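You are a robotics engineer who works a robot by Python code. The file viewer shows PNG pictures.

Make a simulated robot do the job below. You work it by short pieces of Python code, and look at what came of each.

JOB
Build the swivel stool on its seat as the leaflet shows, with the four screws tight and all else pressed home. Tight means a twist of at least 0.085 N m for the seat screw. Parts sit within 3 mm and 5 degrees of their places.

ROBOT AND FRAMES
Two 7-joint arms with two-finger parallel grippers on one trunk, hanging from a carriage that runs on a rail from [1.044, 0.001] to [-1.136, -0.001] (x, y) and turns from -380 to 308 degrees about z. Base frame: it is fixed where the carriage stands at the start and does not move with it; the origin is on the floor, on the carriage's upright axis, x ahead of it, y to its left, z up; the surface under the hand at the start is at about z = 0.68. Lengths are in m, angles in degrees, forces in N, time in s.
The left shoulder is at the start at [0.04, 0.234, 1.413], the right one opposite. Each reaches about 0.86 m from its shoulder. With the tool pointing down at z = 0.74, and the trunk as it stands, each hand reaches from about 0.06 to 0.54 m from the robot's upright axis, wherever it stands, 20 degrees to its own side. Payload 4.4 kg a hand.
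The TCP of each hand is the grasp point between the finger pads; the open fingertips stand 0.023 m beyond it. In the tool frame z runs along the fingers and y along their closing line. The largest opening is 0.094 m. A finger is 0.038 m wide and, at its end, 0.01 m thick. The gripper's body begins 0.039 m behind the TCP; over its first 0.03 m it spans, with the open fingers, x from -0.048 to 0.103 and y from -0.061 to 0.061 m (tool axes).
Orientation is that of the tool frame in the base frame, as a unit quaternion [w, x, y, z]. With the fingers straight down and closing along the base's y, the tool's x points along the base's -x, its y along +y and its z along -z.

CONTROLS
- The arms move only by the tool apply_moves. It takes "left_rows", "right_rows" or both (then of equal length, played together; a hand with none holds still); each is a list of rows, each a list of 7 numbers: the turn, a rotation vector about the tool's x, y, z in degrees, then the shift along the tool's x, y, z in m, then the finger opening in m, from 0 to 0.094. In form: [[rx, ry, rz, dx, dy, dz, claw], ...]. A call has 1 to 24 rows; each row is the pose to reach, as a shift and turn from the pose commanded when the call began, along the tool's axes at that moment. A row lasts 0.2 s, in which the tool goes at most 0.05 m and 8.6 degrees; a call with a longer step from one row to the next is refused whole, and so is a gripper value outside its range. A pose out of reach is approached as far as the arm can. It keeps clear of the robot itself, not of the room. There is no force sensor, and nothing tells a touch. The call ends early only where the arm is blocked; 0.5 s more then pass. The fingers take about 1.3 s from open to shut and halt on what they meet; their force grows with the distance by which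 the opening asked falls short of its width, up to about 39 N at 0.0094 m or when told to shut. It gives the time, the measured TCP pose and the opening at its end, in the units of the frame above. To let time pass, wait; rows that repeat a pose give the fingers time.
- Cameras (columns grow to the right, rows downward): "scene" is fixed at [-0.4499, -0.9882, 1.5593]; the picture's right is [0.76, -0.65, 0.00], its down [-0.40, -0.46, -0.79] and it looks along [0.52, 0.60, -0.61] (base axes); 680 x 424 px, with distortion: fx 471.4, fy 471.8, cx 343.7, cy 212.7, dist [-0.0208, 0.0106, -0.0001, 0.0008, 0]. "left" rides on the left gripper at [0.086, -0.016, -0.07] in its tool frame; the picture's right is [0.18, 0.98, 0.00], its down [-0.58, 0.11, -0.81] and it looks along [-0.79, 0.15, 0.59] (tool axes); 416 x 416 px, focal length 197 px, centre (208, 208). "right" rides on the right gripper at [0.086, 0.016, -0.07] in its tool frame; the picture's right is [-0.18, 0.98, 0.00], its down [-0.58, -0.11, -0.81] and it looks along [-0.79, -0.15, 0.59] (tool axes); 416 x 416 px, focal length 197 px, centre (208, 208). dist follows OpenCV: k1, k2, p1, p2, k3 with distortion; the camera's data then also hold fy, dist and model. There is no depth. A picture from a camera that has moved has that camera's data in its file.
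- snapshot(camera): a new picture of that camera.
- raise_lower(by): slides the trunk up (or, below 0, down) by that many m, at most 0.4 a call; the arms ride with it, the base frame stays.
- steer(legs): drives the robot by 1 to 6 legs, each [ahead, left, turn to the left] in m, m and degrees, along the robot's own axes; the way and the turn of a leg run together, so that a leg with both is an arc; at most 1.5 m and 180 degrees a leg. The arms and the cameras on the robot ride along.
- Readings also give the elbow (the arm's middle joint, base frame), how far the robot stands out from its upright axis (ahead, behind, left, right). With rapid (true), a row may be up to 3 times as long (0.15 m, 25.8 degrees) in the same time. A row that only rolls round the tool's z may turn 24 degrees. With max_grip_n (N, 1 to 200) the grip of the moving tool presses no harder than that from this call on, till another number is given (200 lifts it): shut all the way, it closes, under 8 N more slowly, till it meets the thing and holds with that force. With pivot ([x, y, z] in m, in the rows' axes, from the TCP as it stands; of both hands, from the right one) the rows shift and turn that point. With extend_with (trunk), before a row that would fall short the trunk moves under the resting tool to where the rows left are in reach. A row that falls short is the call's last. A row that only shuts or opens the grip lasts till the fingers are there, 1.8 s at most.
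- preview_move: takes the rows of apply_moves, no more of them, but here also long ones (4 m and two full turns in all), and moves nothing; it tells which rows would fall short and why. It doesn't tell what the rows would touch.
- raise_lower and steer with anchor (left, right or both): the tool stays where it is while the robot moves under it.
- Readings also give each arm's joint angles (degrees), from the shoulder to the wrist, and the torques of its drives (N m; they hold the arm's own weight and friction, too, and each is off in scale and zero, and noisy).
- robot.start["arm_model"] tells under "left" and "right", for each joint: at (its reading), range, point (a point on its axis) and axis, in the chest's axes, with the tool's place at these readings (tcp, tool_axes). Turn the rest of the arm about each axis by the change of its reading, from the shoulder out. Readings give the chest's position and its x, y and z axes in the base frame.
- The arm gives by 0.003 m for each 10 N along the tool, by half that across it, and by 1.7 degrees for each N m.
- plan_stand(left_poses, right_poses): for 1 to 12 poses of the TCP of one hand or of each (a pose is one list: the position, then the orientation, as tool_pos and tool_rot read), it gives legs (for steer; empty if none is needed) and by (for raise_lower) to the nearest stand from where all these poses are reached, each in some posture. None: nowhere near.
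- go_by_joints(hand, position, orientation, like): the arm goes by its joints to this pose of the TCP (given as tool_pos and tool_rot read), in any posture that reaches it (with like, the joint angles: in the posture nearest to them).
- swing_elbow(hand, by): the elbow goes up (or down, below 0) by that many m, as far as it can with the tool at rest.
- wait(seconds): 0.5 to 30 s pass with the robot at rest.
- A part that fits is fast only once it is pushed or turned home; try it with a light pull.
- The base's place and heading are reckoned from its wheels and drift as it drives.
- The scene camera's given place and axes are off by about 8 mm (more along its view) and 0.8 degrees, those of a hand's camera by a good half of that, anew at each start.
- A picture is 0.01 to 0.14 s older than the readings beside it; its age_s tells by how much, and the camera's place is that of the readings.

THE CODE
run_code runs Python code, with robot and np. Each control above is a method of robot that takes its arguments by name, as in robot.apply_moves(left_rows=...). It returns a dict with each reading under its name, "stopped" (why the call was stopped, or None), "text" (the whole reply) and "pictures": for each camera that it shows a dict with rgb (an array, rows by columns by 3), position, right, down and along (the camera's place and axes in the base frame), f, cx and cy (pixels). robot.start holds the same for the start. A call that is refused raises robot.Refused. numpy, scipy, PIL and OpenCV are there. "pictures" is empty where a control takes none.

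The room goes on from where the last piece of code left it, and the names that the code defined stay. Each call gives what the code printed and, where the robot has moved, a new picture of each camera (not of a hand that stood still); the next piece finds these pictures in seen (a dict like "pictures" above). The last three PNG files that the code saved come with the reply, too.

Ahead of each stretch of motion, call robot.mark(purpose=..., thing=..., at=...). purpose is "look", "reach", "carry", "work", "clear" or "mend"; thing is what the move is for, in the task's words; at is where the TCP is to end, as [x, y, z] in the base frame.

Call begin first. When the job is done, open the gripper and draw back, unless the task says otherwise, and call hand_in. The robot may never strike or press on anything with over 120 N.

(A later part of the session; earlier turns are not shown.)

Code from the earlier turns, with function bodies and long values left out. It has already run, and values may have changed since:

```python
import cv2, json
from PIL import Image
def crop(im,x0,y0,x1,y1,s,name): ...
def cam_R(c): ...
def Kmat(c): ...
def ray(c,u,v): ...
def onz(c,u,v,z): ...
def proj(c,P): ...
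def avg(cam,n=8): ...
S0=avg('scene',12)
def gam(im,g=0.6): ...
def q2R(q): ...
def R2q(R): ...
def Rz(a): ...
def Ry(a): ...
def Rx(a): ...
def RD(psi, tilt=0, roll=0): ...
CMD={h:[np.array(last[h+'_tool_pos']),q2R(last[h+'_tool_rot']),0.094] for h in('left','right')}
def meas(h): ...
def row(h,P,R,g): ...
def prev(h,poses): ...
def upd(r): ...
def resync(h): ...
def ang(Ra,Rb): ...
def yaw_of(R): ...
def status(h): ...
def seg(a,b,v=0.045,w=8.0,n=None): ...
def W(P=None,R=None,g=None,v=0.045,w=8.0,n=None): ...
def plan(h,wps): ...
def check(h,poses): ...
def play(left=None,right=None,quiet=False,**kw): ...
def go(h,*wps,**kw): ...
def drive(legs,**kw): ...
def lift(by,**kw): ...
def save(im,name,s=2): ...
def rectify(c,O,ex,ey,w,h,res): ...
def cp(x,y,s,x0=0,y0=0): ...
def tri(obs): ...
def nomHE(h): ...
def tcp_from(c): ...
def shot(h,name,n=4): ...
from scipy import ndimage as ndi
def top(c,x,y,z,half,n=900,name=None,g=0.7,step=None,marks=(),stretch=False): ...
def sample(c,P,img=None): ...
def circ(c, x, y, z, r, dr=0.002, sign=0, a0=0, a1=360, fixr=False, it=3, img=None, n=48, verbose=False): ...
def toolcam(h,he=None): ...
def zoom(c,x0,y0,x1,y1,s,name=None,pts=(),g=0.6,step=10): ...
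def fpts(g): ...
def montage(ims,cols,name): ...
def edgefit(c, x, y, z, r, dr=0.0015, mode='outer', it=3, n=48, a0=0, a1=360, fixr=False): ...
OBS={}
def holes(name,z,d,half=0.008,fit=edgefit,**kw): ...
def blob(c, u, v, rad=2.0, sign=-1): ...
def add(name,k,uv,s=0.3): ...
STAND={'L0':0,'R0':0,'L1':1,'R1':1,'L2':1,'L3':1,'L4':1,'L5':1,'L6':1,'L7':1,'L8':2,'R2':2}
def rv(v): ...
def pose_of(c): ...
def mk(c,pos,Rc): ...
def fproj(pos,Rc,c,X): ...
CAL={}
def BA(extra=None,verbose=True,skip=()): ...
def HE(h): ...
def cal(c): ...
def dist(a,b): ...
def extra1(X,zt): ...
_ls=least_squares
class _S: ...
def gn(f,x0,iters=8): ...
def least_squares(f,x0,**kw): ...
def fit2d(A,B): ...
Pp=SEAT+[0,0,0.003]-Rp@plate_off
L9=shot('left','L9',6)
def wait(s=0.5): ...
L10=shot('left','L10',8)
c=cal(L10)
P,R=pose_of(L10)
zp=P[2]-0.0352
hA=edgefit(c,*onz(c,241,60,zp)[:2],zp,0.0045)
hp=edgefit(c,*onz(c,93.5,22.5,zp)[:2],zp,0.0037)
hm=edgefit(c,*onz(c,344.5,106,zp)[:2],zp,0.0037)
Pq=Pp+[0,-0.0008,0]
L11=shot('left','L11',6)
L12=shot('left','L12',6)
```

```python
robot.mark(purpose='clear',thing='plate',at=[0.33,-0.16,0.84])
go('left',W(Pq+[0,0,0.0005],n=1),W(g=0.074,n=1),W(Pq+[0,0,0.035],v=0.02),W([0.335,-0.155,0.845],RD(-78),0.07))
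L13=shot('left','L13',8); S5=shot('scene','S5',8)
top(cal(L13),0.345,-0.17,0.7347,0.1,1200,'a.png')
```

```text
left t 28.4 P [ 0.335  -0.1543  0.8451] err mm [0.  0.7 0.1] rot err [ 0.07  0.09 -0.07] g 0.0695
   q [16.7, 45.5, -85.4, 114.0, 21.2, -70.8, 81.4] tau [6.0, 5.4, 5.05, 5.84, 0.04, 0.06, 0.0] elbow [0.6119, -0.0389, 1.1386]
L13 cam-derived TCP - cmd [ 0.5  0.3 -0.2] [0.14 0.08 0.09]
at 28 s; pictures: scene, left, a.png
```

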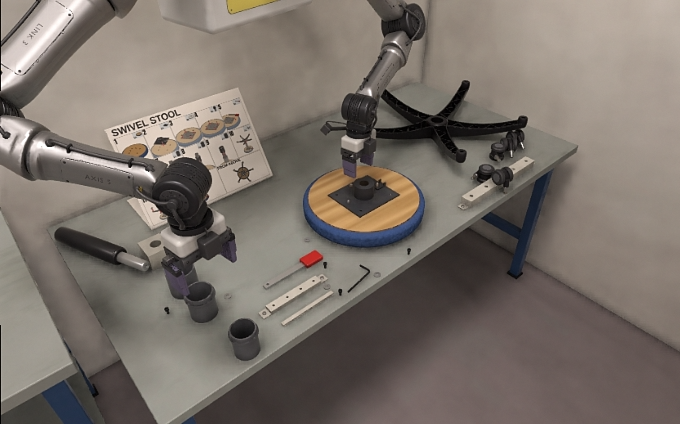

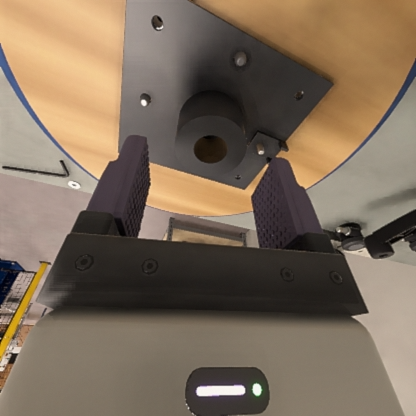

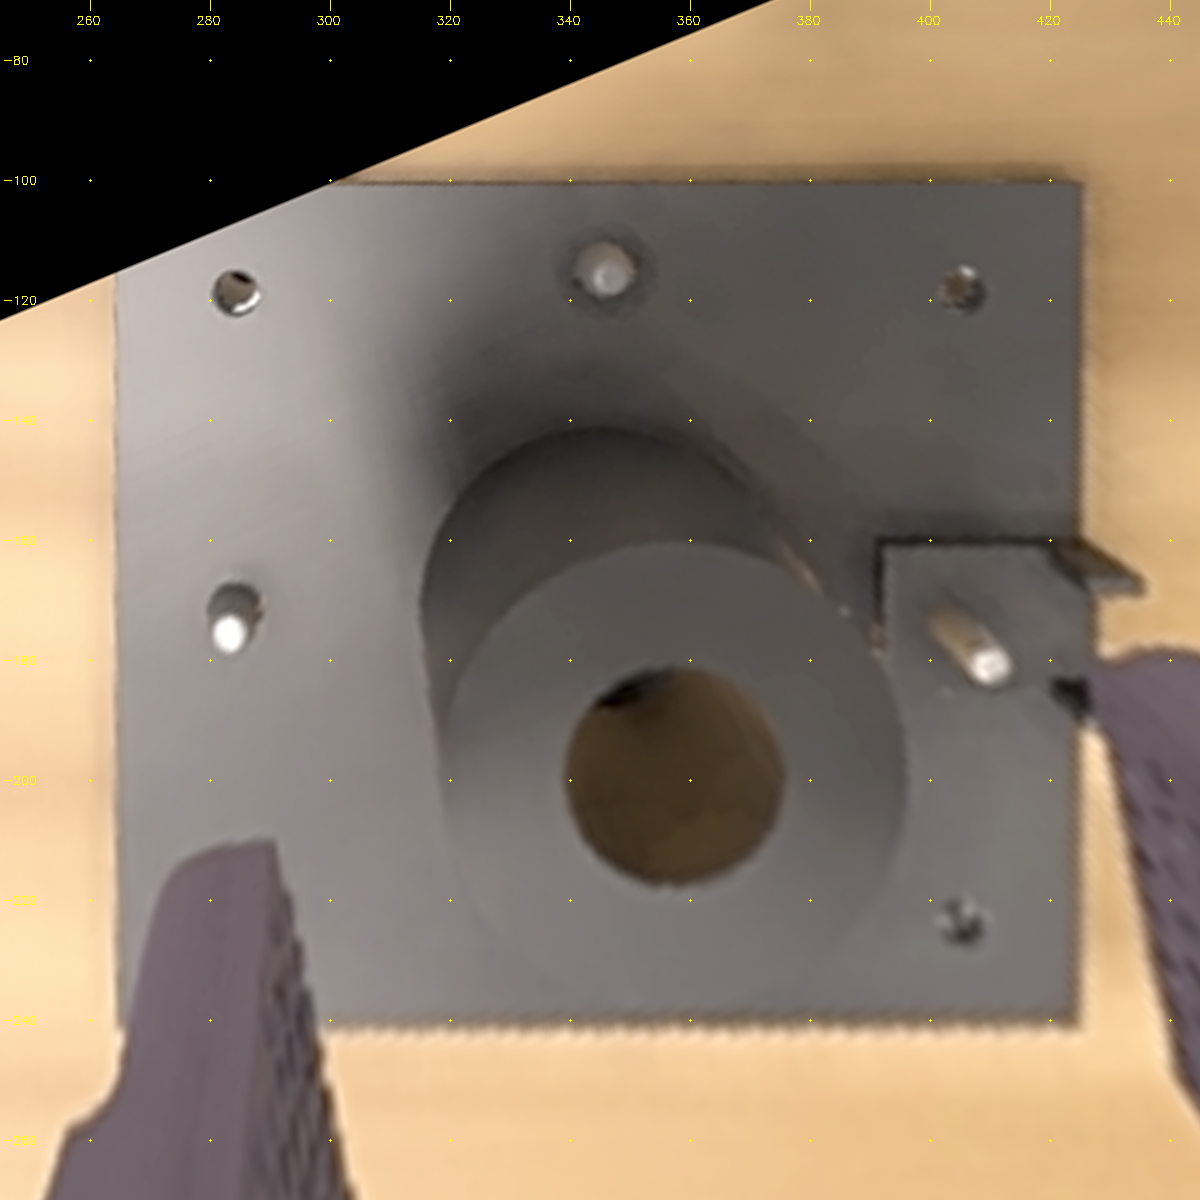

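```python
robot.mark(purpose='reach',thing='washer',at=[0.1336,-0.1665,0.703])
pl=plan('left',[W([0.155,-0.165,0.795],RD(-32),0.034),W([0.1336,-0.1665,0.76],RD(-20),0.03),W([0.1336,-0.1665,0.722],v=0.02)]); print(len(pl),check('left',pl+[([0.1336,-0.1665,0.70],RD(-20),0.03)]))
play(left=pl)
L14=shot('left','L14',8); c=cal(L14)
top(c,0.1336,-0.1665,0.6812,0.03,800,'a.png'); zoom(L14,130,60,290,240,5,'b.png')
```

```text
10 every row is in reach
left t 30.9 P [ 0.1325 -0.1665  0.7223] err mm [-1.1  0.   0.3] rot err [ 0.09 -0.13  0.08] g 0.0304
   q [2.3, 7.9, -71.6, 73.7, 5.1, -67.1, 129.9] tau [3.97, -4.67, 2.78, 4.9, 0.08, 0.06, -0.02] elbow [0.3806, -0.0196, 1.0422]
L14 cam-derived TCP - cmd [-0.9  0.4 -1. ] [0.1  0.04 0.19]
at 31 s; pictures: scene, left, a.png, b.png
```

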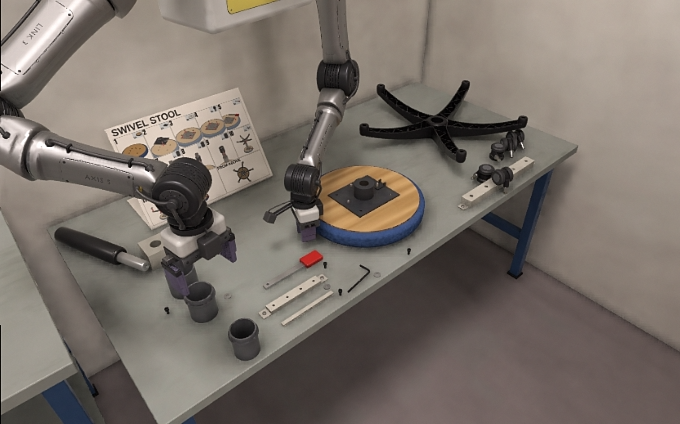

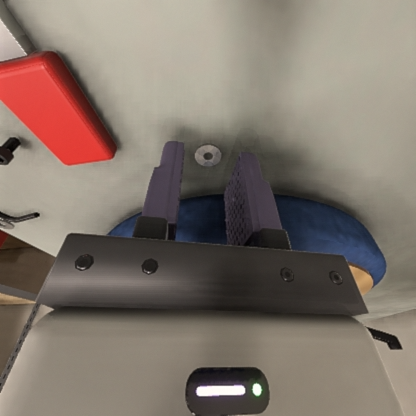

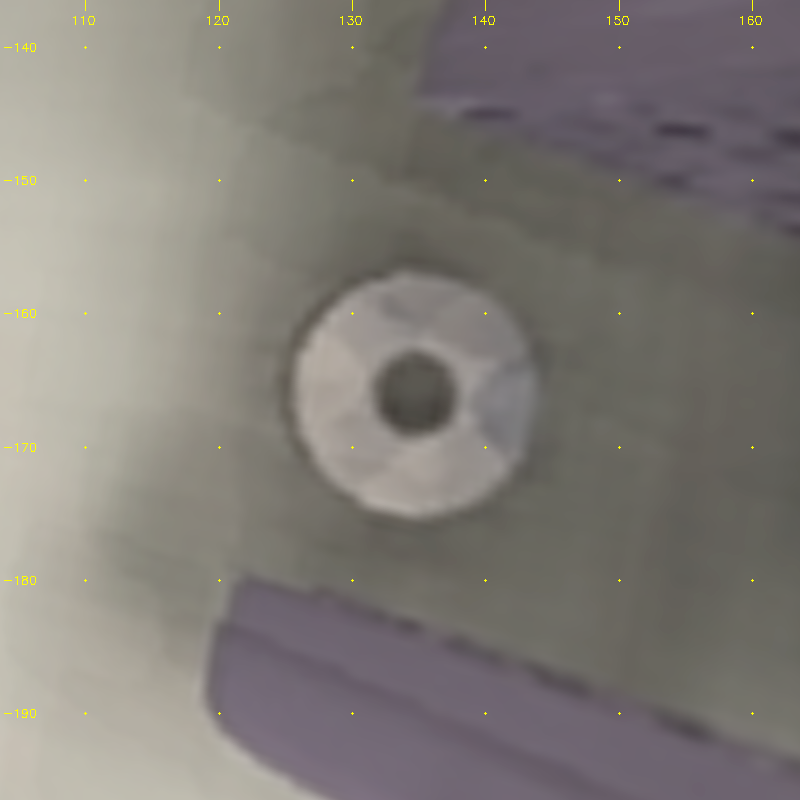

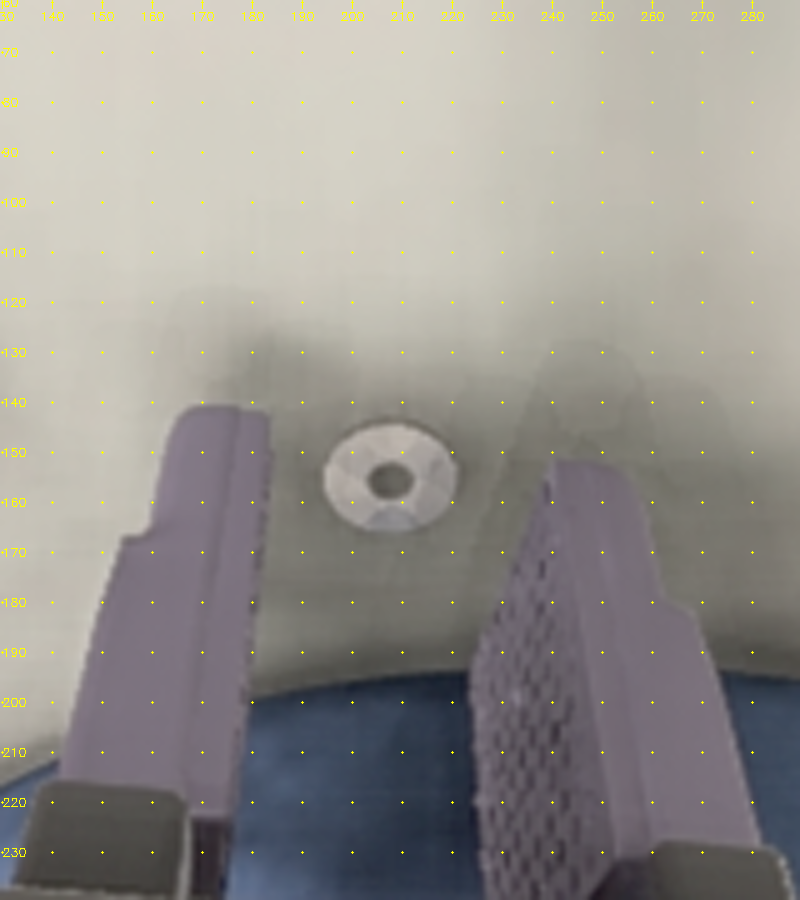

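```python
f=circ(c,0.1346,-0.166,0.6812,0.009,sign=-1,verbose=True); OBS[('L14','w2')]=proj(c,[f[0],f[1],0.6812])[0]; STAND['L14']=2
P,R=pose_of(L14); T=CMD['left'][0].copy(); T[:2]+=f[:2]-P[:2]
go('left',W([T[0],T[1],0.708],g=0.026,n=1),W([T[0],T[1],0.7015],n=2))
L15=shot('left','L15',6)
go('left',W(g=0.0,n=1),max_grip_n=14)
L16=shot('left','L16',6)
montage([zoom(L15,160,120,260,220,7),zoom(L16,160,120,260,220,7)],2,'a.png')
```

```text
circle 0.1348 -0.1661 r 0.0090 res 0.03
left t 31.9 P [ 0.1354 -0.166   0.7024] err mm [-0.4  0.3  0.9] rot err [ 0.    0.   -0.04] g 0.0259
   q [2.4, 6.5, -71.3, 68.7, 4.9, -63.4, 129.3] tau [3.94, -4.49, 2.64, 4.24, 0.01, 0.44, -0.04] elbow [0.3694, -0.0228, 1.0396]
L15 cam-derived TCP - cmd [-0.8  0.3  0.6] [0.02 0.02 0.2 ]
left t 33.3 P [ 0.1357 -0.1664  0.7023] err mm [-0.1 -0.1  0.8] rot err [0.02 0.11 0.08] g 0.0162
   q [2.4, 6.5, -71.3, 68.7, 4.9, -63.3, 129.3] tau [2.36, -4.38, 2.09, 3.81, 0.15, 0.27, 0.01] elbow [0.3694, -0.0228, 1.0396]
L16 cam-derived TCP - cmd [-1.7  0.1  1.3] [-0.05  0.09  0.15]
at 33 s; pictures: scene, left, a.png
```

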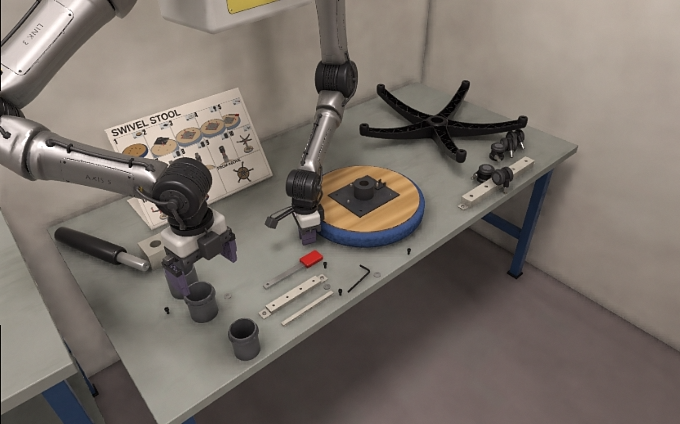

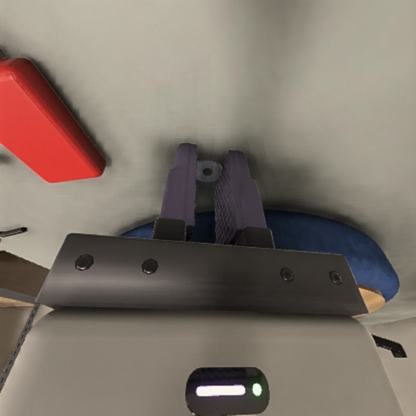

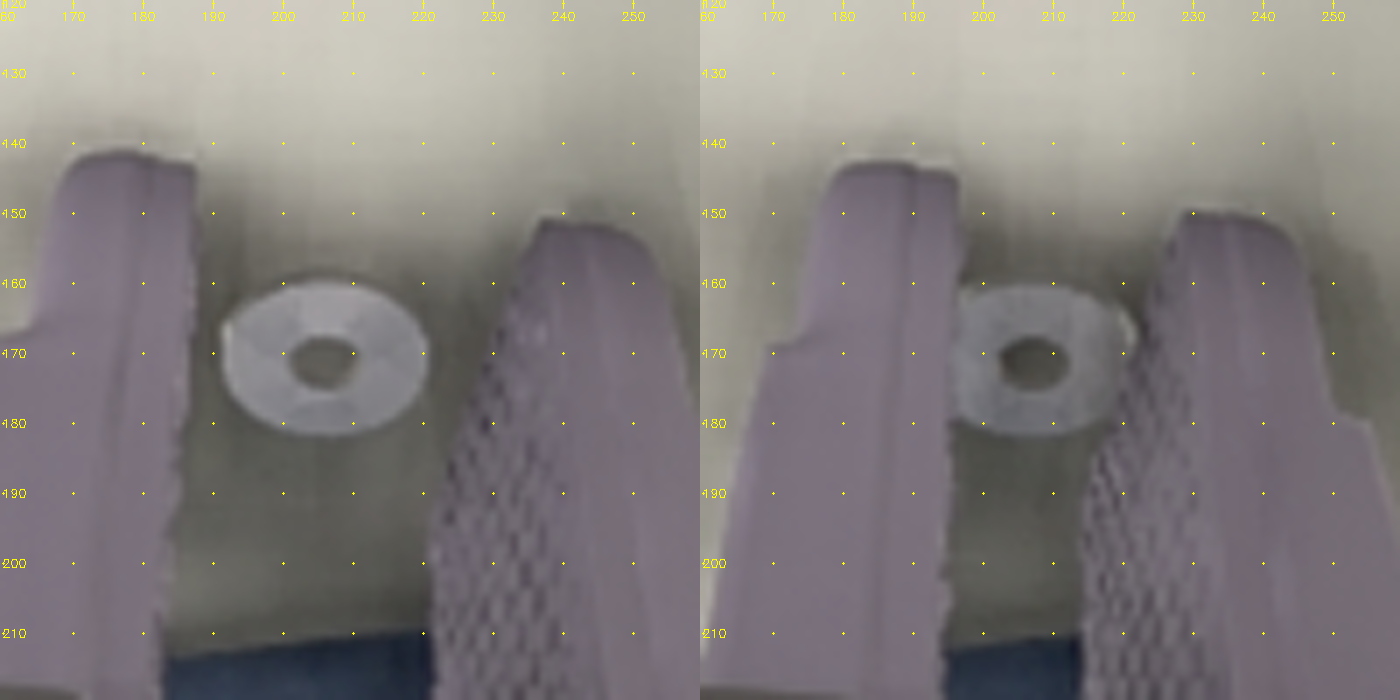

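```python
PC=np.array([0.3448,-0.1705]); ZP=0.7347
HOLE={'i1':PC+[0.06,0.052],'i2':PC+[0.06,-0.052],'i3':PC+[-0.06,-0.052],'i4':PC+[-0.06,0.052]}
H=HOLE['i1']
robot.mark(purpose='carry',thing='washer',at=[H[0],H[1],0.758])
T=CMD['left'][0]
pl=plan('left',[W([T[0],T[1],0.72],n=1),W([T[0]+0.005,T[1]+0.003,0.765],n=1),W([0.19,-0.15,0.808],RD(-26)),W([0.36,-0.115,0.812],RD(-43)),W([H[0]-0.004,H[1]+0.001,0.795],RD(-45)),W([H[0],H[1],0.771],v=0.012)]); print(len(pl),check('left',pl))
play(left=pl)
L17=shot('left','L17',8); c=cal(L17)
top(c,0.375,-0.14,ZP,0.07,1000,'a.png',marks=[(*H,0.0037)]); zoom(L17,160,120,260,220,7,'b.png')
```

```text
12 every row is in reach
left t 36.2 P [ 0.4054 -0.1185  0.7691] err mm [ 0.6  0.  -1.9] rot err [0.15 0.06 0.23] g 0.0163
   q [4.5, 48.2, -75.8, 100.1, 18.5, -55.1, 104.6] tau [4.13, 8.45, 4.98, 4.81, 0.0, 0.1, 0.04] elbow [0.6162, 0.0194, 1.1433]
L17 cam-derived TCP - cmd [-0.9  0.  -0.9] [ 0.13 -0.03  0.28]
at 36 s; pictures: scene, left, a.png, b.png
```

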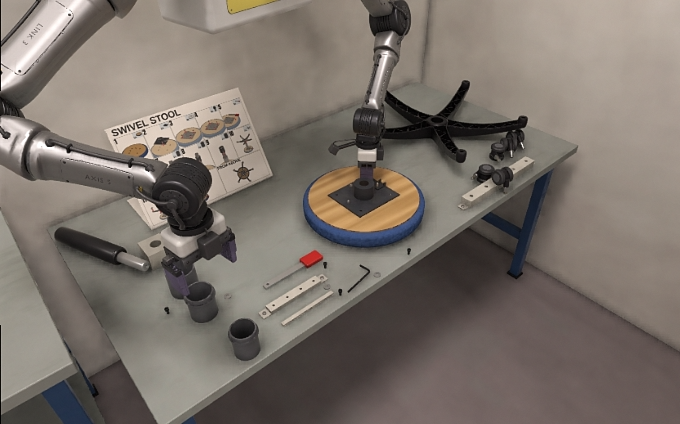

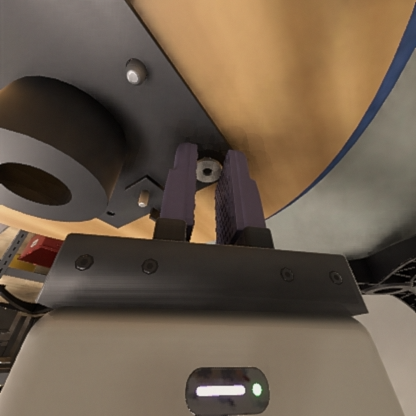

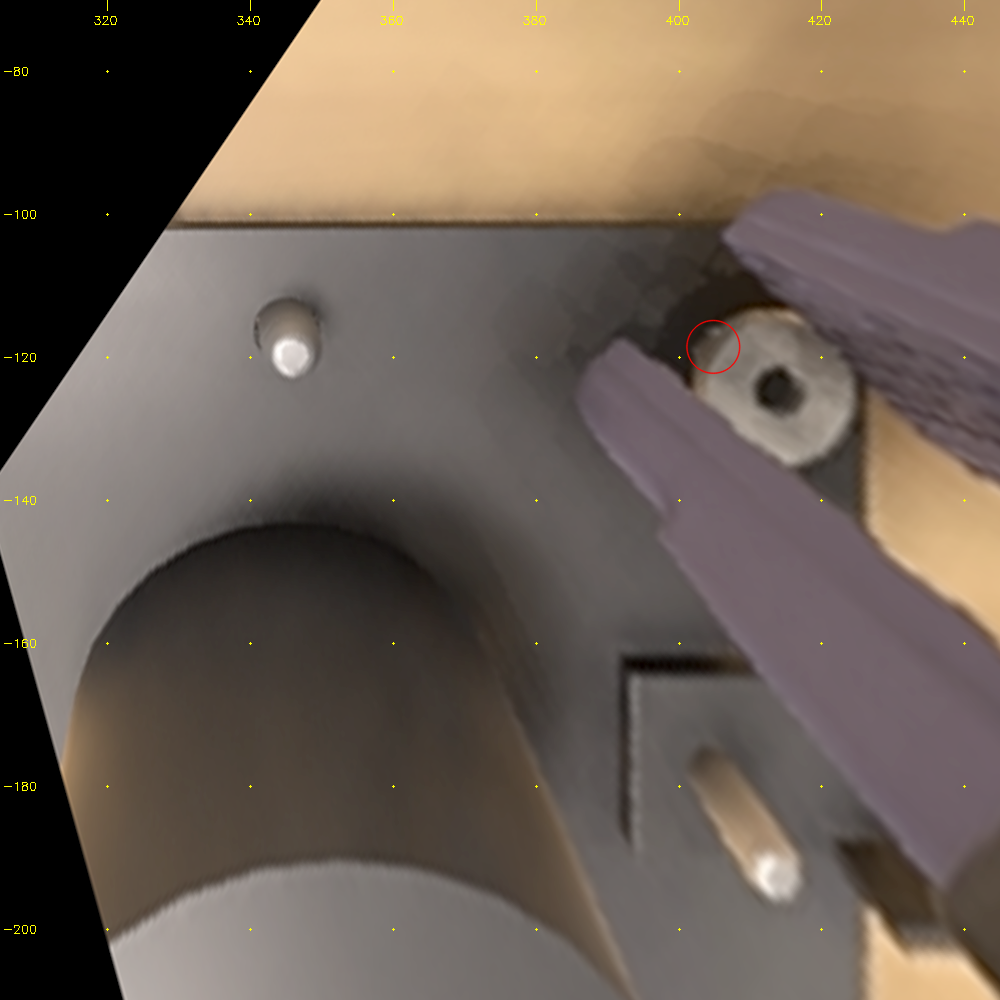

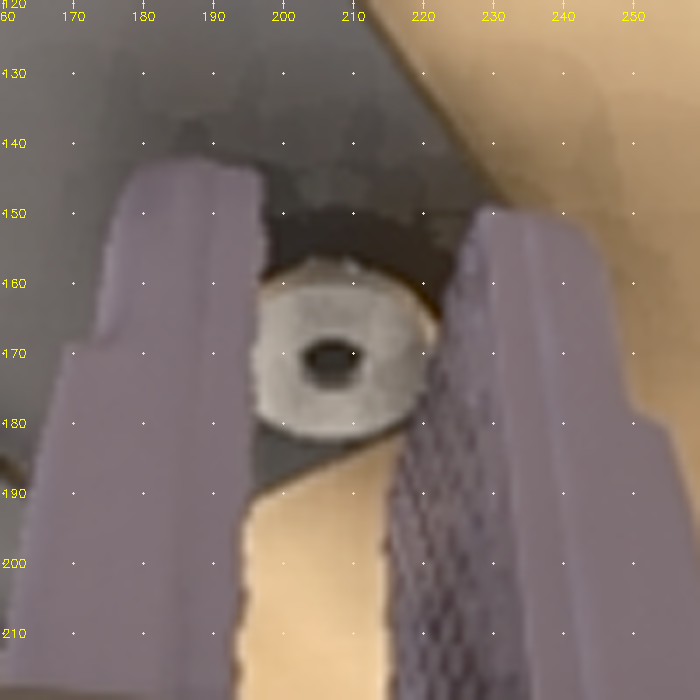

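```python
def gmask(c,extra_r=0.0):
    # pixels covered by the gripper itself
    h=c['hand']; tc=toolcam(h,HE(h)); g=c['g']; M=np.zeros((416,416),np.uint8)
    for s in(-1,1):
        for (y1,z0,z1,xx) in((0.012,0.024,0.0,0.02),(0.019,0.008,-0.04,0.021),(0.028,-0.018,-0.04,0.023)):
            Pp_=[(x,s*(g/2+y),z) for x in(-xx,xx) for y in(-0.0005,y1) for z in(z0,z1)]
            cv2.fillConvexPoly(M,cv2.convexHull(proj(tc,Pp_).astype(np.float32)).astype(np.int32),1)
    poly=[(0,300),(30,296),(62,229),(345,250),(375,310),(416,312),(416,416),(0,416)] if h=='left' else [(0,290),(52,286),(72,234),(328,209),(352,272),(416,272),(416,416),(0,416)]
    cv2.fillPoly(M,[np.array(poly,np.int32)],1)
    if extra_r:
        th=np.linspace(0,2*np.pi,20); Pp_=[(extra_r*np.cos(t),extra_r*np.sin(t),z) for t in th for z in(0.012,0.036)]
        cv2.fillConvexPoly(M,cv2.convexHull(proj(tc,Pp_).astype(np.float32)).astype(np.int32),1)
    return cv2.dilate(M,np.ones((7,7),np.uint8))
MODEL=dict(hs=0.040,rs=0.030,rb=0.0142,hx=0.08,hy=0.07)
def plate_model(C,pc,zp,yaw=0,M=MODEL):
    X=[];T=[];N=[];K=[]; Rm=Rz(yaw); O=np.array([pc[0],pc[1],zp]); Cl=Rm.T@(C-O)
    for n,a,b in(((1,0),M['hx'],M['hy']),((-1,0),M['hx'],M['hy']),((0,1),M['hy'],M['hx']),((0,-1),M['hy'],M['hx'])):
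        n=np.array([*n,0.]);t=np.array([-n[1],n[0],0]); z=-0.003 if Cl@n>a else 0
        for s in np.arange(-b+0.003,b-0.002,0.002):
            if n[0]==1 and abs(s)<0.022: continue
            X.append(n*a+t*s+[0,0,z]);T.append(t);N.append(n);K.append(0)
    for k,r,z in((1,M['rs'],M['hs']),(2,M['rb'],M['hs']),(3,M['rs'],0)):
        for a in np.arange(0,2*np.pi,0.002/r):
            n=np.array([np.cos(a),np.sin(a),0]); x=n*r+[0,0,z]; v=Cl-x; v/=np.linalg.norm(v[:2])
            if k==3 and v@n<0.3: continue
            X.append(x);T.append([-n[1],n[0],0]);N.append(n);K.append(k)
    X,T,N,K=map(np.array,(X,T,N,K)); vis=np.ones(len(X),bool)
    for s in np.linspace(0,1,12):
        Q=X+(Cl-X)*((s*M['hs']+0.001-X[:,2])/(Cl[2]-X[:,2]))[:,None]
        vis&=~((K==0)&(np.hypot(Q[:,0],Q[:,1])<M['rs']+0.003))
        if s<0.45: vis&=~((K==0)&(Q[:,0]>0.044)&(Q[:,0]<0.084)&(np.abs(Q[:,1])<0.017))
    return X[vis]@Rm.T+O,T[vis]@Rm.T,N[vis]@Rm.T,K[vis]
def track(c0,pc=None,zp=None,yaw=0,extra_r=0.011,name=None,use=(0,1,2,3),quiet=False,d0=None):
    pc=PC if pc is None else pc; zp=ZP if zp is None else zp
    c=cal(c0); pos0=c['position'].copy(); Rc0=cam_R(c); Mk=gmask(c0,extra_r)
    I=ndi.gaussian_filter(c['rgb'].astype(float),(0.6,0.6,0)); I0=I[...,0]-0.5*I[...,2]; I1=I.mean(2)
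    x=np.zeros(6)
    if d0 is not None: x[:3]=d0
    for it,rg in enumerate((6,3,2,2)):
        pos=pos0+x[:3]/1000; Rc=rv(x[3:])@Rc0
        X,T,N,K=plate_model(pos,pc,zp,yaw); ok=((X-pos)@Rc[:,2]>0.02)&np.isin(K,use); X,T,N,K=X[ok],T[ok],N[ok],K[ok]
        uv=fproj(pos,Rc,c,X); t=fproj(pos,Rc,c,X+T*1e-4)-uv; t/=np.linalg.norm(t,axis=1)[:,None]; n=np.stack([-t[:,1],t[:,0]],1)
        n*=np.sign(((fproj(pos,Rc,c,X+N*1e-4)-uv)*n).sum(1))[:,None]
        ok=(uv>4).all(1)&(uv<411).all(1); ok[ok]=Mk[uv[ok,1].astype(int),uv[ok,0].astype(int)]==0
        X,K,uv,n=X[ok],K[ok],uv[ok],n[ok]
        s=np.arange(-rg,rg+0.01,0.1); Q=uv[:,None]+n[:,None]*s[None,:,None]
        A=np.where((K==0)[:,None],ndi.map_coordinates(I0,[Q[...,1],Q[...,0]],order=3,mode='nearest'),ndi.map_coordinates(I1,[Q[...,1],Q[...,0]],order=3,mode='nearest'))
        G=np.gradient(A,0.1,axis=1); G=np.where((K==0)[:,None],G,np.abs(G)); k=G.argmax(1); gmax=G.max(1)
        ok=(k>0)&(k<len(s)-1)&(gmax>2.0); E=(uv+n*s[k][:,None])[ok]; X,K,n=X[ok],K[ok],n[ok]; w=np.clip(gmax[ok]/8,0,1)
        def f(x): return np.concatenate([((fproj(pos0+x[:3]/1000,rv(x[3:])@Rc0,c,X)-E)*n).sum(1)*w/0.5,x[:3]/3,x[3:]/0.05])
        sol=_ls(f,x,loss='cauchy' if it else 'soft_l1',f_scale=1.0); x=sol.x
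    e=f(x)[:-6]*0.5/w; pos=pos0+x[:3]/1000; Rc=rv(x[3:])@Rc0; cc=mk(c,pos,Rc)
    t_,Rh=HE(c0['hand']); R=Rc@Rh.T; cc['Pt']=pos-R@t_; cc['Rt']=R
    if not quiet: print('track shift',x.round(2),'sd',np.sqrt(np.diag(np.linalg.inv(sol.jac.T@sol.jac)))[:3].round(2),{int(k):(int((K==k).sum()),round(float(np.median(e[K==k])),2),round(float(np.median(np.abs(e[K==k]))),2)) for k in set(K)},'TCP',(cc['Pt']*1000).round(2),'-cmd',((cc['Pt']-c0['Pc'])*1000).round(2))
    if name:
        im=cv2.resize(gam(c['rgb'][:270]),None,fx=3,fy=3,interpolation=cv2.INTER_CUBIC)
        for u,ee in zip(fproj(pos,Rc,c,X),e): cv2.circle(im,(int(u[0]*3+1),int(u[1]*3+1)),1,(0,255,0) if abs(ee)<0.6 else (255,0,0),-1)
        Image.fromarray(im).save(name)
    return cc
c13=track(L13,extra_r=0,name='a.png'); c17=track(L17,name='b.png'); c11=track(L11,extra_r=0); c12=track(L12,extra_r=0)
for cc in(c13,c11,c12):
    for k in('i1','i4'): print(k,((edgefit(cc,*HOLE[k],ZP,0.0037)-[*HOLE[k],0,0])*[1000,1000,1000,1]).round(2))
```

```text
track shift [-0.17  0.51 -2.39 -0.25 -0.2  -0.09] sd [0.29 0.21 0.15] {0: (182, -0.0, 0.1), 1: (73, 0.0, 0.1), 2: (45, 0.2, 0.2), 3: (27, 0.3, 0.3)} TCP [ 335.22 -154.33  843.  ] -cmd [ 0.22  0.67 -2.  ]
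track shift [ 0.04  1.02 -2.49 -0.18 -0.01 -0.22] sd [0.25 0.13 0.15] {0: (39, -0.1, 0.1), 1: (55, -0.0, 0.19), 2: (35, 0.2, 0.2), 3: (28, 0.4, 0.49)} TCP [ 404.51 -117.96  767.29] -cmd [-0.29  0.54 -3.71]
track shift [ 1.62  0.69 -2.11 -0.12 -0.08 -0.17] sd [0.15 0.14 0.09] {0: (117, 0.0, 0.1), 1: (51, 0.11, 0.11), 2: (44, -0.0, 0.1), 3: (21, -0.1, 0.2)} TCP [ 344.57 -170.2   769.82] -cmd [-0.41  0.5   1.94]
track shift [ 0.43  0.69 -0.78 -0.14 -0.21 -0.08] sd [0.15 0.13 0.09] {0: (117, 0.01, 0.09), 1: (50, 0.1, 0.1), 2: (44, -0.05, 0.1), 3: (23, -0.1, 0.2)} TCP [ 344.58 -170.34  768.96] -cmd [-0.41  0.36  7.08]
i1 [-0.25  0.    3.96  0.1 ]
i4 [-0.   -0.09  3.8   0.11]
i1 [-0.04  0.26  3.8   0.11]
i4 [-0.1   0.14  3.84  0.03]
i1 [0.16 0.21 3.64 0.13]
i4 [-0.08  0.16  3.84  0.04]
at 36 s; pictures: a.png, b.png
```

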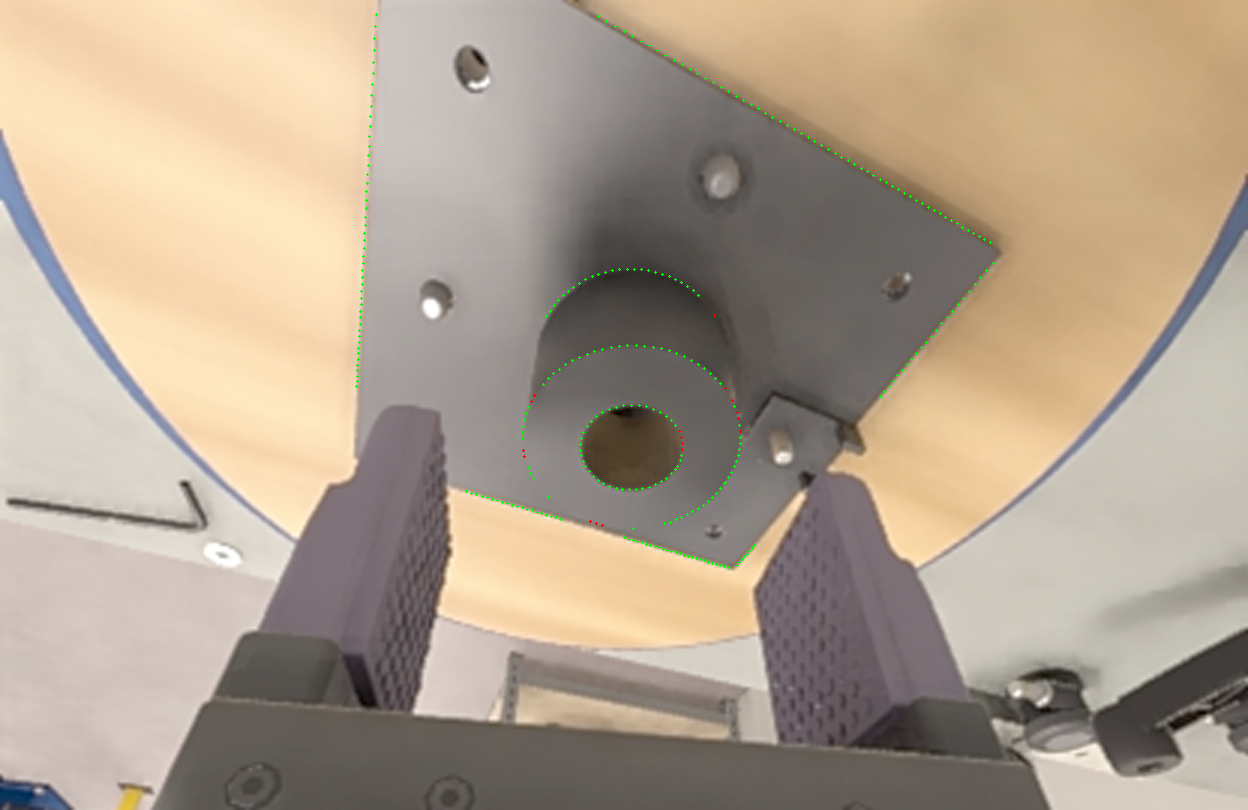

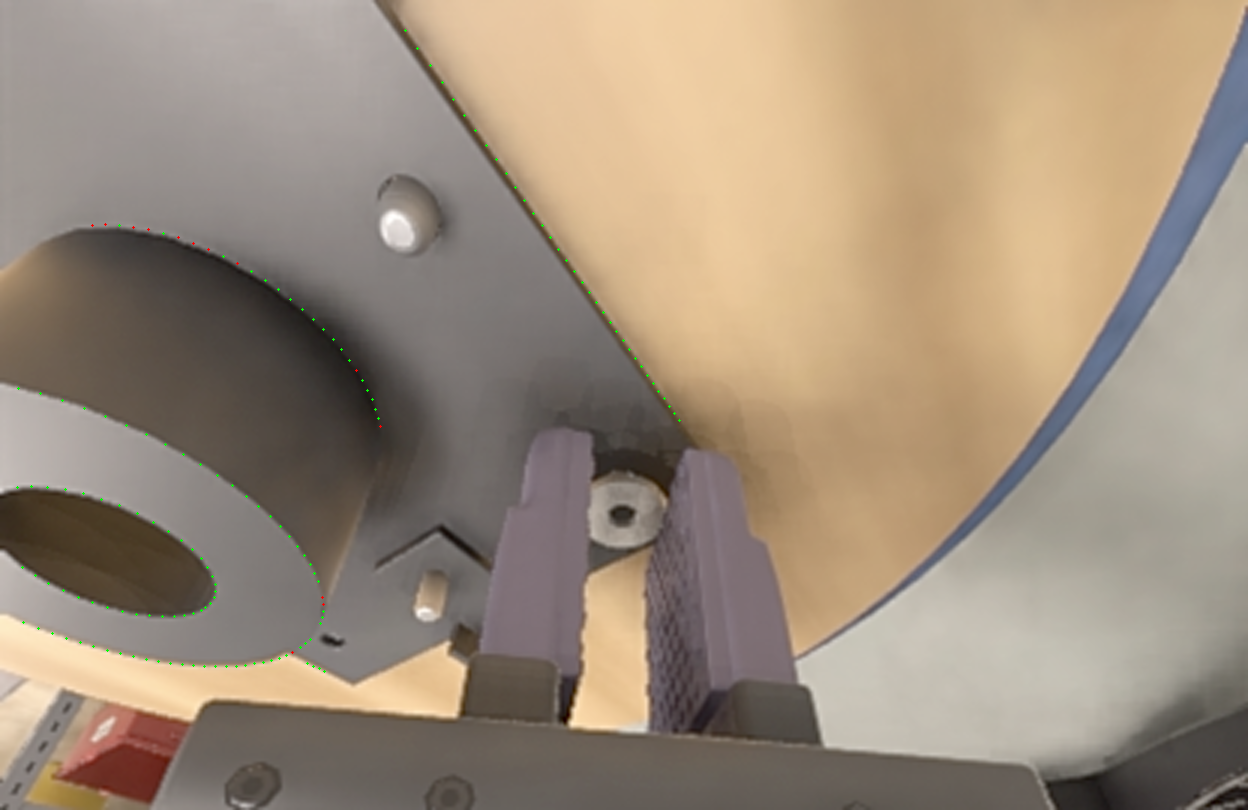

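```python
ZP=0.7364
def held_washer(cc,show=None):
    z=cc['Pt'][2]-0.0215; X=onz(cc,*(proj(toolcam(cc['hand'],HE(cc['hand'])),[0,0,0.0215])[0]),z)
    f=circ(cc,X[0],X[1],z,0.0032,dr=0.0018,sign=1)
    ps=yaw_of(cc['Rt']); g=circ(cc,f[0],f[1],z,0.009,dr=0.0015,sign=-1,a0=ps-50,a1=ps+50,fixr=True)
    print('washer hole',(f*[1000,1000,1000,1]).round(2),'in tool',(cc['Rt'].T@(np.array([f[0],f[1],z])-cc['Pt'])*1000).round(2),'outer arc',(g*[1000,1000,1000,1]).round(2))
    if show: top(cc,f[0],f[1],z,0.015,600,show,marks=[f,(f[0],f[1],0.009)],stretch=True)
    return f[:2]
c17=track(L17); w=held_washer(c17,'a.png'); print('offset',(H-w)*1000)
T=CMD['left'][0].copy(); T[:2]+=H-w
go('left',W([T[0],T[1],ZP+0.0265],n=1),W([T[0],T[1],ZP+0.0222],n=2))
L18=shot('left','L18',8); c18=track(L18); w=held_washer(c18,'b.png'); print('offset',(H-w)*1000)
```

```text
track shift [ 0.04  1.01 -0.78 -0.18 -0.01 -0.22] sd [0.25 0.13 0.15] {0: (39, -0.1, 0.1), 1: (55, 0.01, 0.19), 2: (35, 0.2, 0.2), 3: (28, 0.39, 0.49)} TCP [ 404.52 -117.96  768.99] -cmd [-0.28  0.54 -2.01]
washer hole [ 403.62 -117.18    3.12    0.09] in tool [ 1.2  -0.06 21.5 ] outer arc [ 403.62 -117.19    9.      0.08]
offset [ 1.17897854 -1.32317783]
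left t 37.4 P [ 0.4059 -0.1183  0.7614] err mm [-0.1  1.5  2.8] rot err [0.   0.   0.08] g 0.0163
   q [4.4, 47.4, -75.6, 98.1, 18.5, -53.8, 104.0] tau [3.48, 8.87, 4.64, 2.27, -0.07, 0.24, -0.03] elbow [0.6105, 0.0149, 1.1399]
L18 cam-derived TCP - cmd [-1.3  2.2  2.1] [0.05 0.03 0.32]
track shift [ 0.91 -0.73 -0.86 -0.1  -0.   -0.03] sd [0.15 0.14 0.14] {0: (33, -0.1, 0.1), 1: (40, 0.02, 0.18), 2: (28, 0.11, 0.11), 3: (29, 0.5, 0.6)} TCP [ 406.17 -118.85  760.29] -cmd [0.19 0.97 1.69]
washer hole [ 405.33 -118.12    3.15    0.06] in tool [ 1.13 -0.05 21.5 ] outer arc [ 405.27 -118.12    9.      0.08]
offset [-0.52661857 -0.37993961]
at 37 s; pictures: scene, left, a.png, b.png
```

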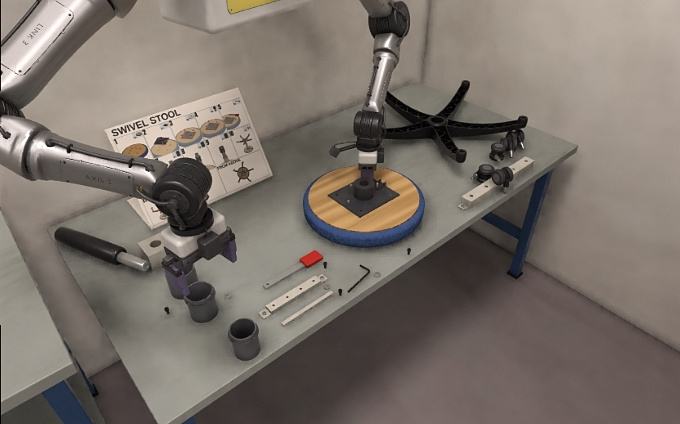

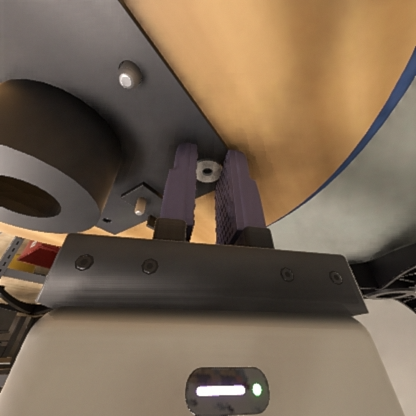

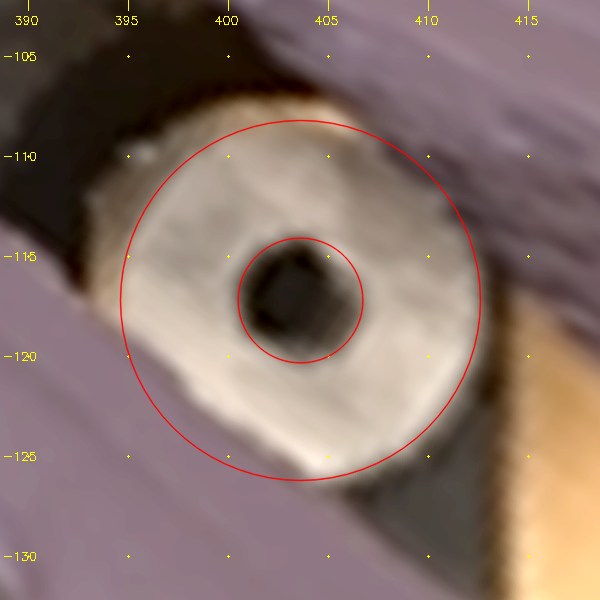

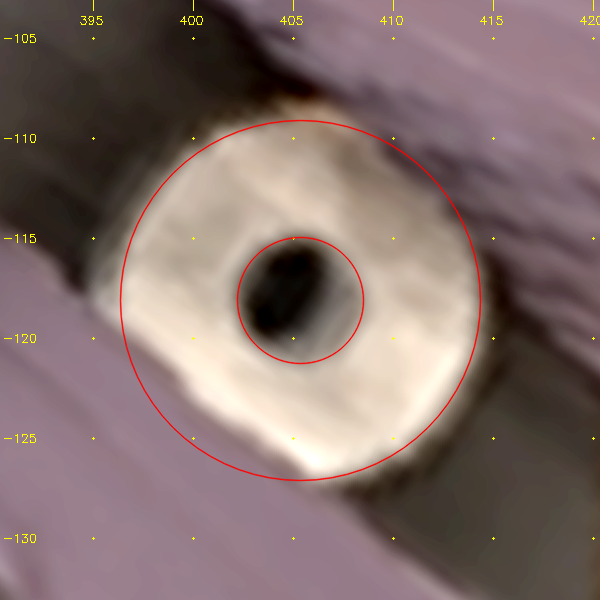

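```python
WZ={'left':0.0223,'right':0.0223}
def held_washer(cc,show=None):
    wz=WZ[cc['hand']]; z=cc['Pt'][2]-wz; X=onz(cc,*(proj(toolcam(cc['hand'],HE(cc['hand'])),[0,0,wz])[0]),z)
    f=circ(cc,X[0],X[1],z,0.0032,dr=0.002,sign=1)
    ps=yaw_of(cc['Rt']); g=circ(cc,f[0],f[1],z,0.009,dr=0.0015,sign=-1,a0=ps-50,a1=ps+50,fixr=True)
    print('washer hole',(f*[1000,1000,1000,1]).round(2),'z',round(z*1000,2),'in tool',(cc['Rt'].T@(np.array([f[0],f[1],z])-cc['Pt'])*1000).round(2),'outer arc',(g*[1000,1000,1000,1]).round(2))
    if show: top(cc,f[0],f[1],z,0.015,600,show,marks=[f,(f[0],f[1],0.009)],stretch=True)
    return f[:2]
w=held_washer(c18); d=H-w; print(d*1000)
T=CMD['left'][0].copy(); T[:2]+=d
go('left',W([T[0],T[1],ZP+0.0265],n=1),W([T[0],T[1],ZP+0.0232],n=2))
L19=shot('left','L19',8); c19=track(L19); w=held_washer(c19,'b.png'); print('offset',(H-w)*1000)
```

```text
washer hole [ 405.95 -118.55    3.18    0.06] z 737.99 in tool [ 0.38  0.08 22.3 ] outer arc [ 405.96 -118.6     9.      0.09]
[-1.14897029  0.04995163]
left t 38.2 P [ 0.4053 -0.1184  0.7609] err mm [0.5 1.4 1.3] rot err [0.   0.   0.08] g 0.0163
   q [4.3, 47.2, -75.6, 98.1, 18.4, -54.0, 104.1] tau [3.47, 7.11, 4.06, 2.28, 0.03, 0.32, -0.02] elbow [0.6081, 0.0173, 1.1358]
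L19 cam-derived TCP - cmd [-0.6  1.8  2.2] [-0.01  0.07  0.23]
track shift [ 0.29 -0.5  -1.21 -0.1   0.   -0.02] sd [0.13 0.14 0.14] {0: (33, -0.1, 0.1), 1: (37, 0.0, 0.1), 2: (29, 0.19, 0.19), 3: (29, 0.49, 0.6)} TCP [ 405.04 -118.85  760.23] -cmd [0.21 0.93 0.63]
washer hole [ 404.17 -118.26    2.75    0.1 ] z 737.93 in tool [ 1.05 -0.16 22.3 ] outer arc [ 404.86 -118.61    9.      0.07]
offset [ 0.62655586 -0.23849001]
at 38 s; pictures: scene, b.png
```

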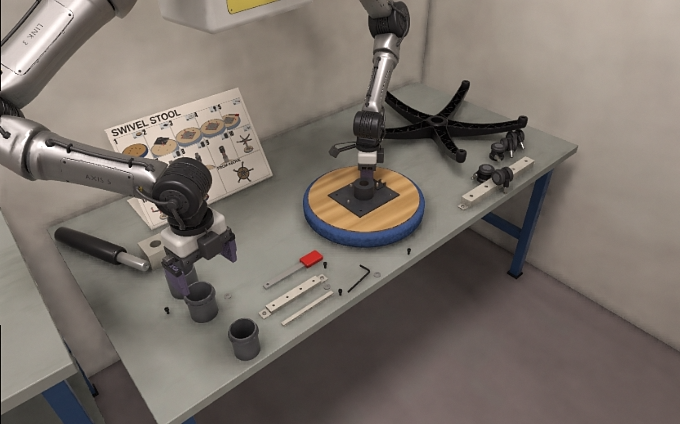

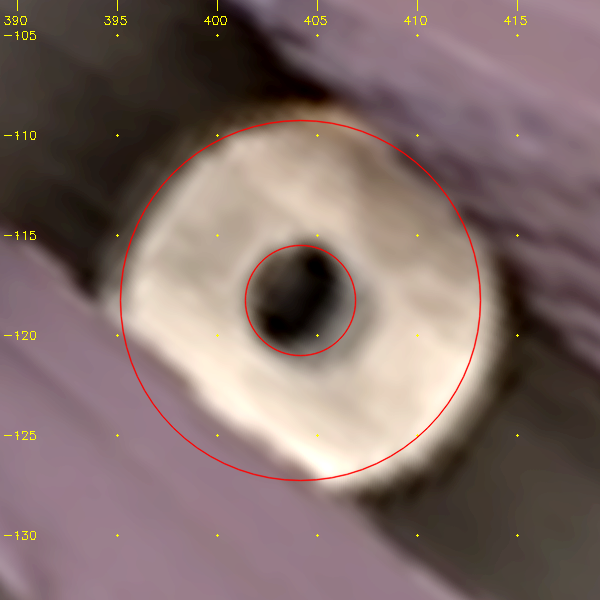

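```python
def held_washer(cc,show=None):
    wz=WZ[cc['hand']]; z=cc['Pt'][2]-wz; X=onz(cc,*(proj(toolcam(cc['hand'],HE(cc['hand'])),[0,0,wz])[0]),z)
    ps=yaw_of(cc['Rt'])
    f=circ(cc,X[0],X[1],z,0.0032,dr=0.0022,sign=1)
    f=circ(cc,f[0],f[1],z,0.0032,dr=0.001,sign=1,a0=ps+70,a1=ps+290,fixr=True)
    g=circ(cc,f[0],f[1],z,0.009,dr=0.0012,sign=-1,a0=ps-55,a1=ps+55,fixr=True)
    print('washer hole',(f*[1000,1000,1000,1]).round(2),'z',round(z*1000,2),'in tool',(cc['Rt'].T@(np.array([f[0],f[1],z])-cc['Pt'])*1000).round(2),'outer arc',(g*[1000,1000,1000,1]).round(2))
    m=(f[:2]+g[:2])/2
    if show: top(cc,m[0],m[1],z,0.015,600,show,marks=[(*m,0.0032),(*m,0.009)],stretch=True)
    return m
print((H-held_washer(c19))*1000)
robot.mark(purpose='clear',thing='washer',at=[H[0],H[1],0.81])
T=CMD['left'][0].copy()
go('left',W([T[0],T[1],ZP+0.0238],g=0.026,n=1),W(n=2),W([T[0],T[1],0.785],v=0.015),W([T[0]-0.003,T[1]-0.004,0.815],g=0.03))
L20=shot('left','L20',8); c20=track(L20,extra_r=0)
top(c20,*H,ZP+0.0016,0.015,600,'a.png',marks=[(*H,0.0032),(*H,0.009)],stretch=True)
S0c=cal(S0); top(S0c,0.02,-0.28,0.682,0.2,1200,'b.png')
```

```text
washer hole [ 404.72 -118.43    3.2     0.09] z 737.93 in tool [ 0.53  0.11 22.3 ] outer arc [ 404.87 -118.59    9.      0.07]
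[0.00305539 0.01222487]
left t 40.8 P [ 0.4027 -0.1233  0.8139] err mm [ 0.9  0.5 -1.1] rot err [-0.11  0.04  0.08] g 0.0301
   q [4.2, 51.9, -73.8, 109.6, 19.3, -60.9, 105.2] tau [4.91, 9.06, 4.82, 5.05, 0.14, 0.15, -0.02] elbow [0.6314, 0.0204, 1.16]
L20 cam-derived TCP - cmd [-0.3  1.6 -0.6] [-0.    0.13  0.16]
track shift [ 0.31  0.84 -0.05 -0.03 -0.03 -0.3 ] sd [0.27 0.14 0.15] {0: (83, 0.0, 0.12), 1: (71, -0.0, 0.1), 2: (45, 0.2, 0.2), 3: (30, 0.2, 0.35)} TCP [ 402.19 -122.31  814.19] -cmd [ 0.36  1.46 -0.81]
at 41 s; pictures: scene, left, a.png, b.png
```

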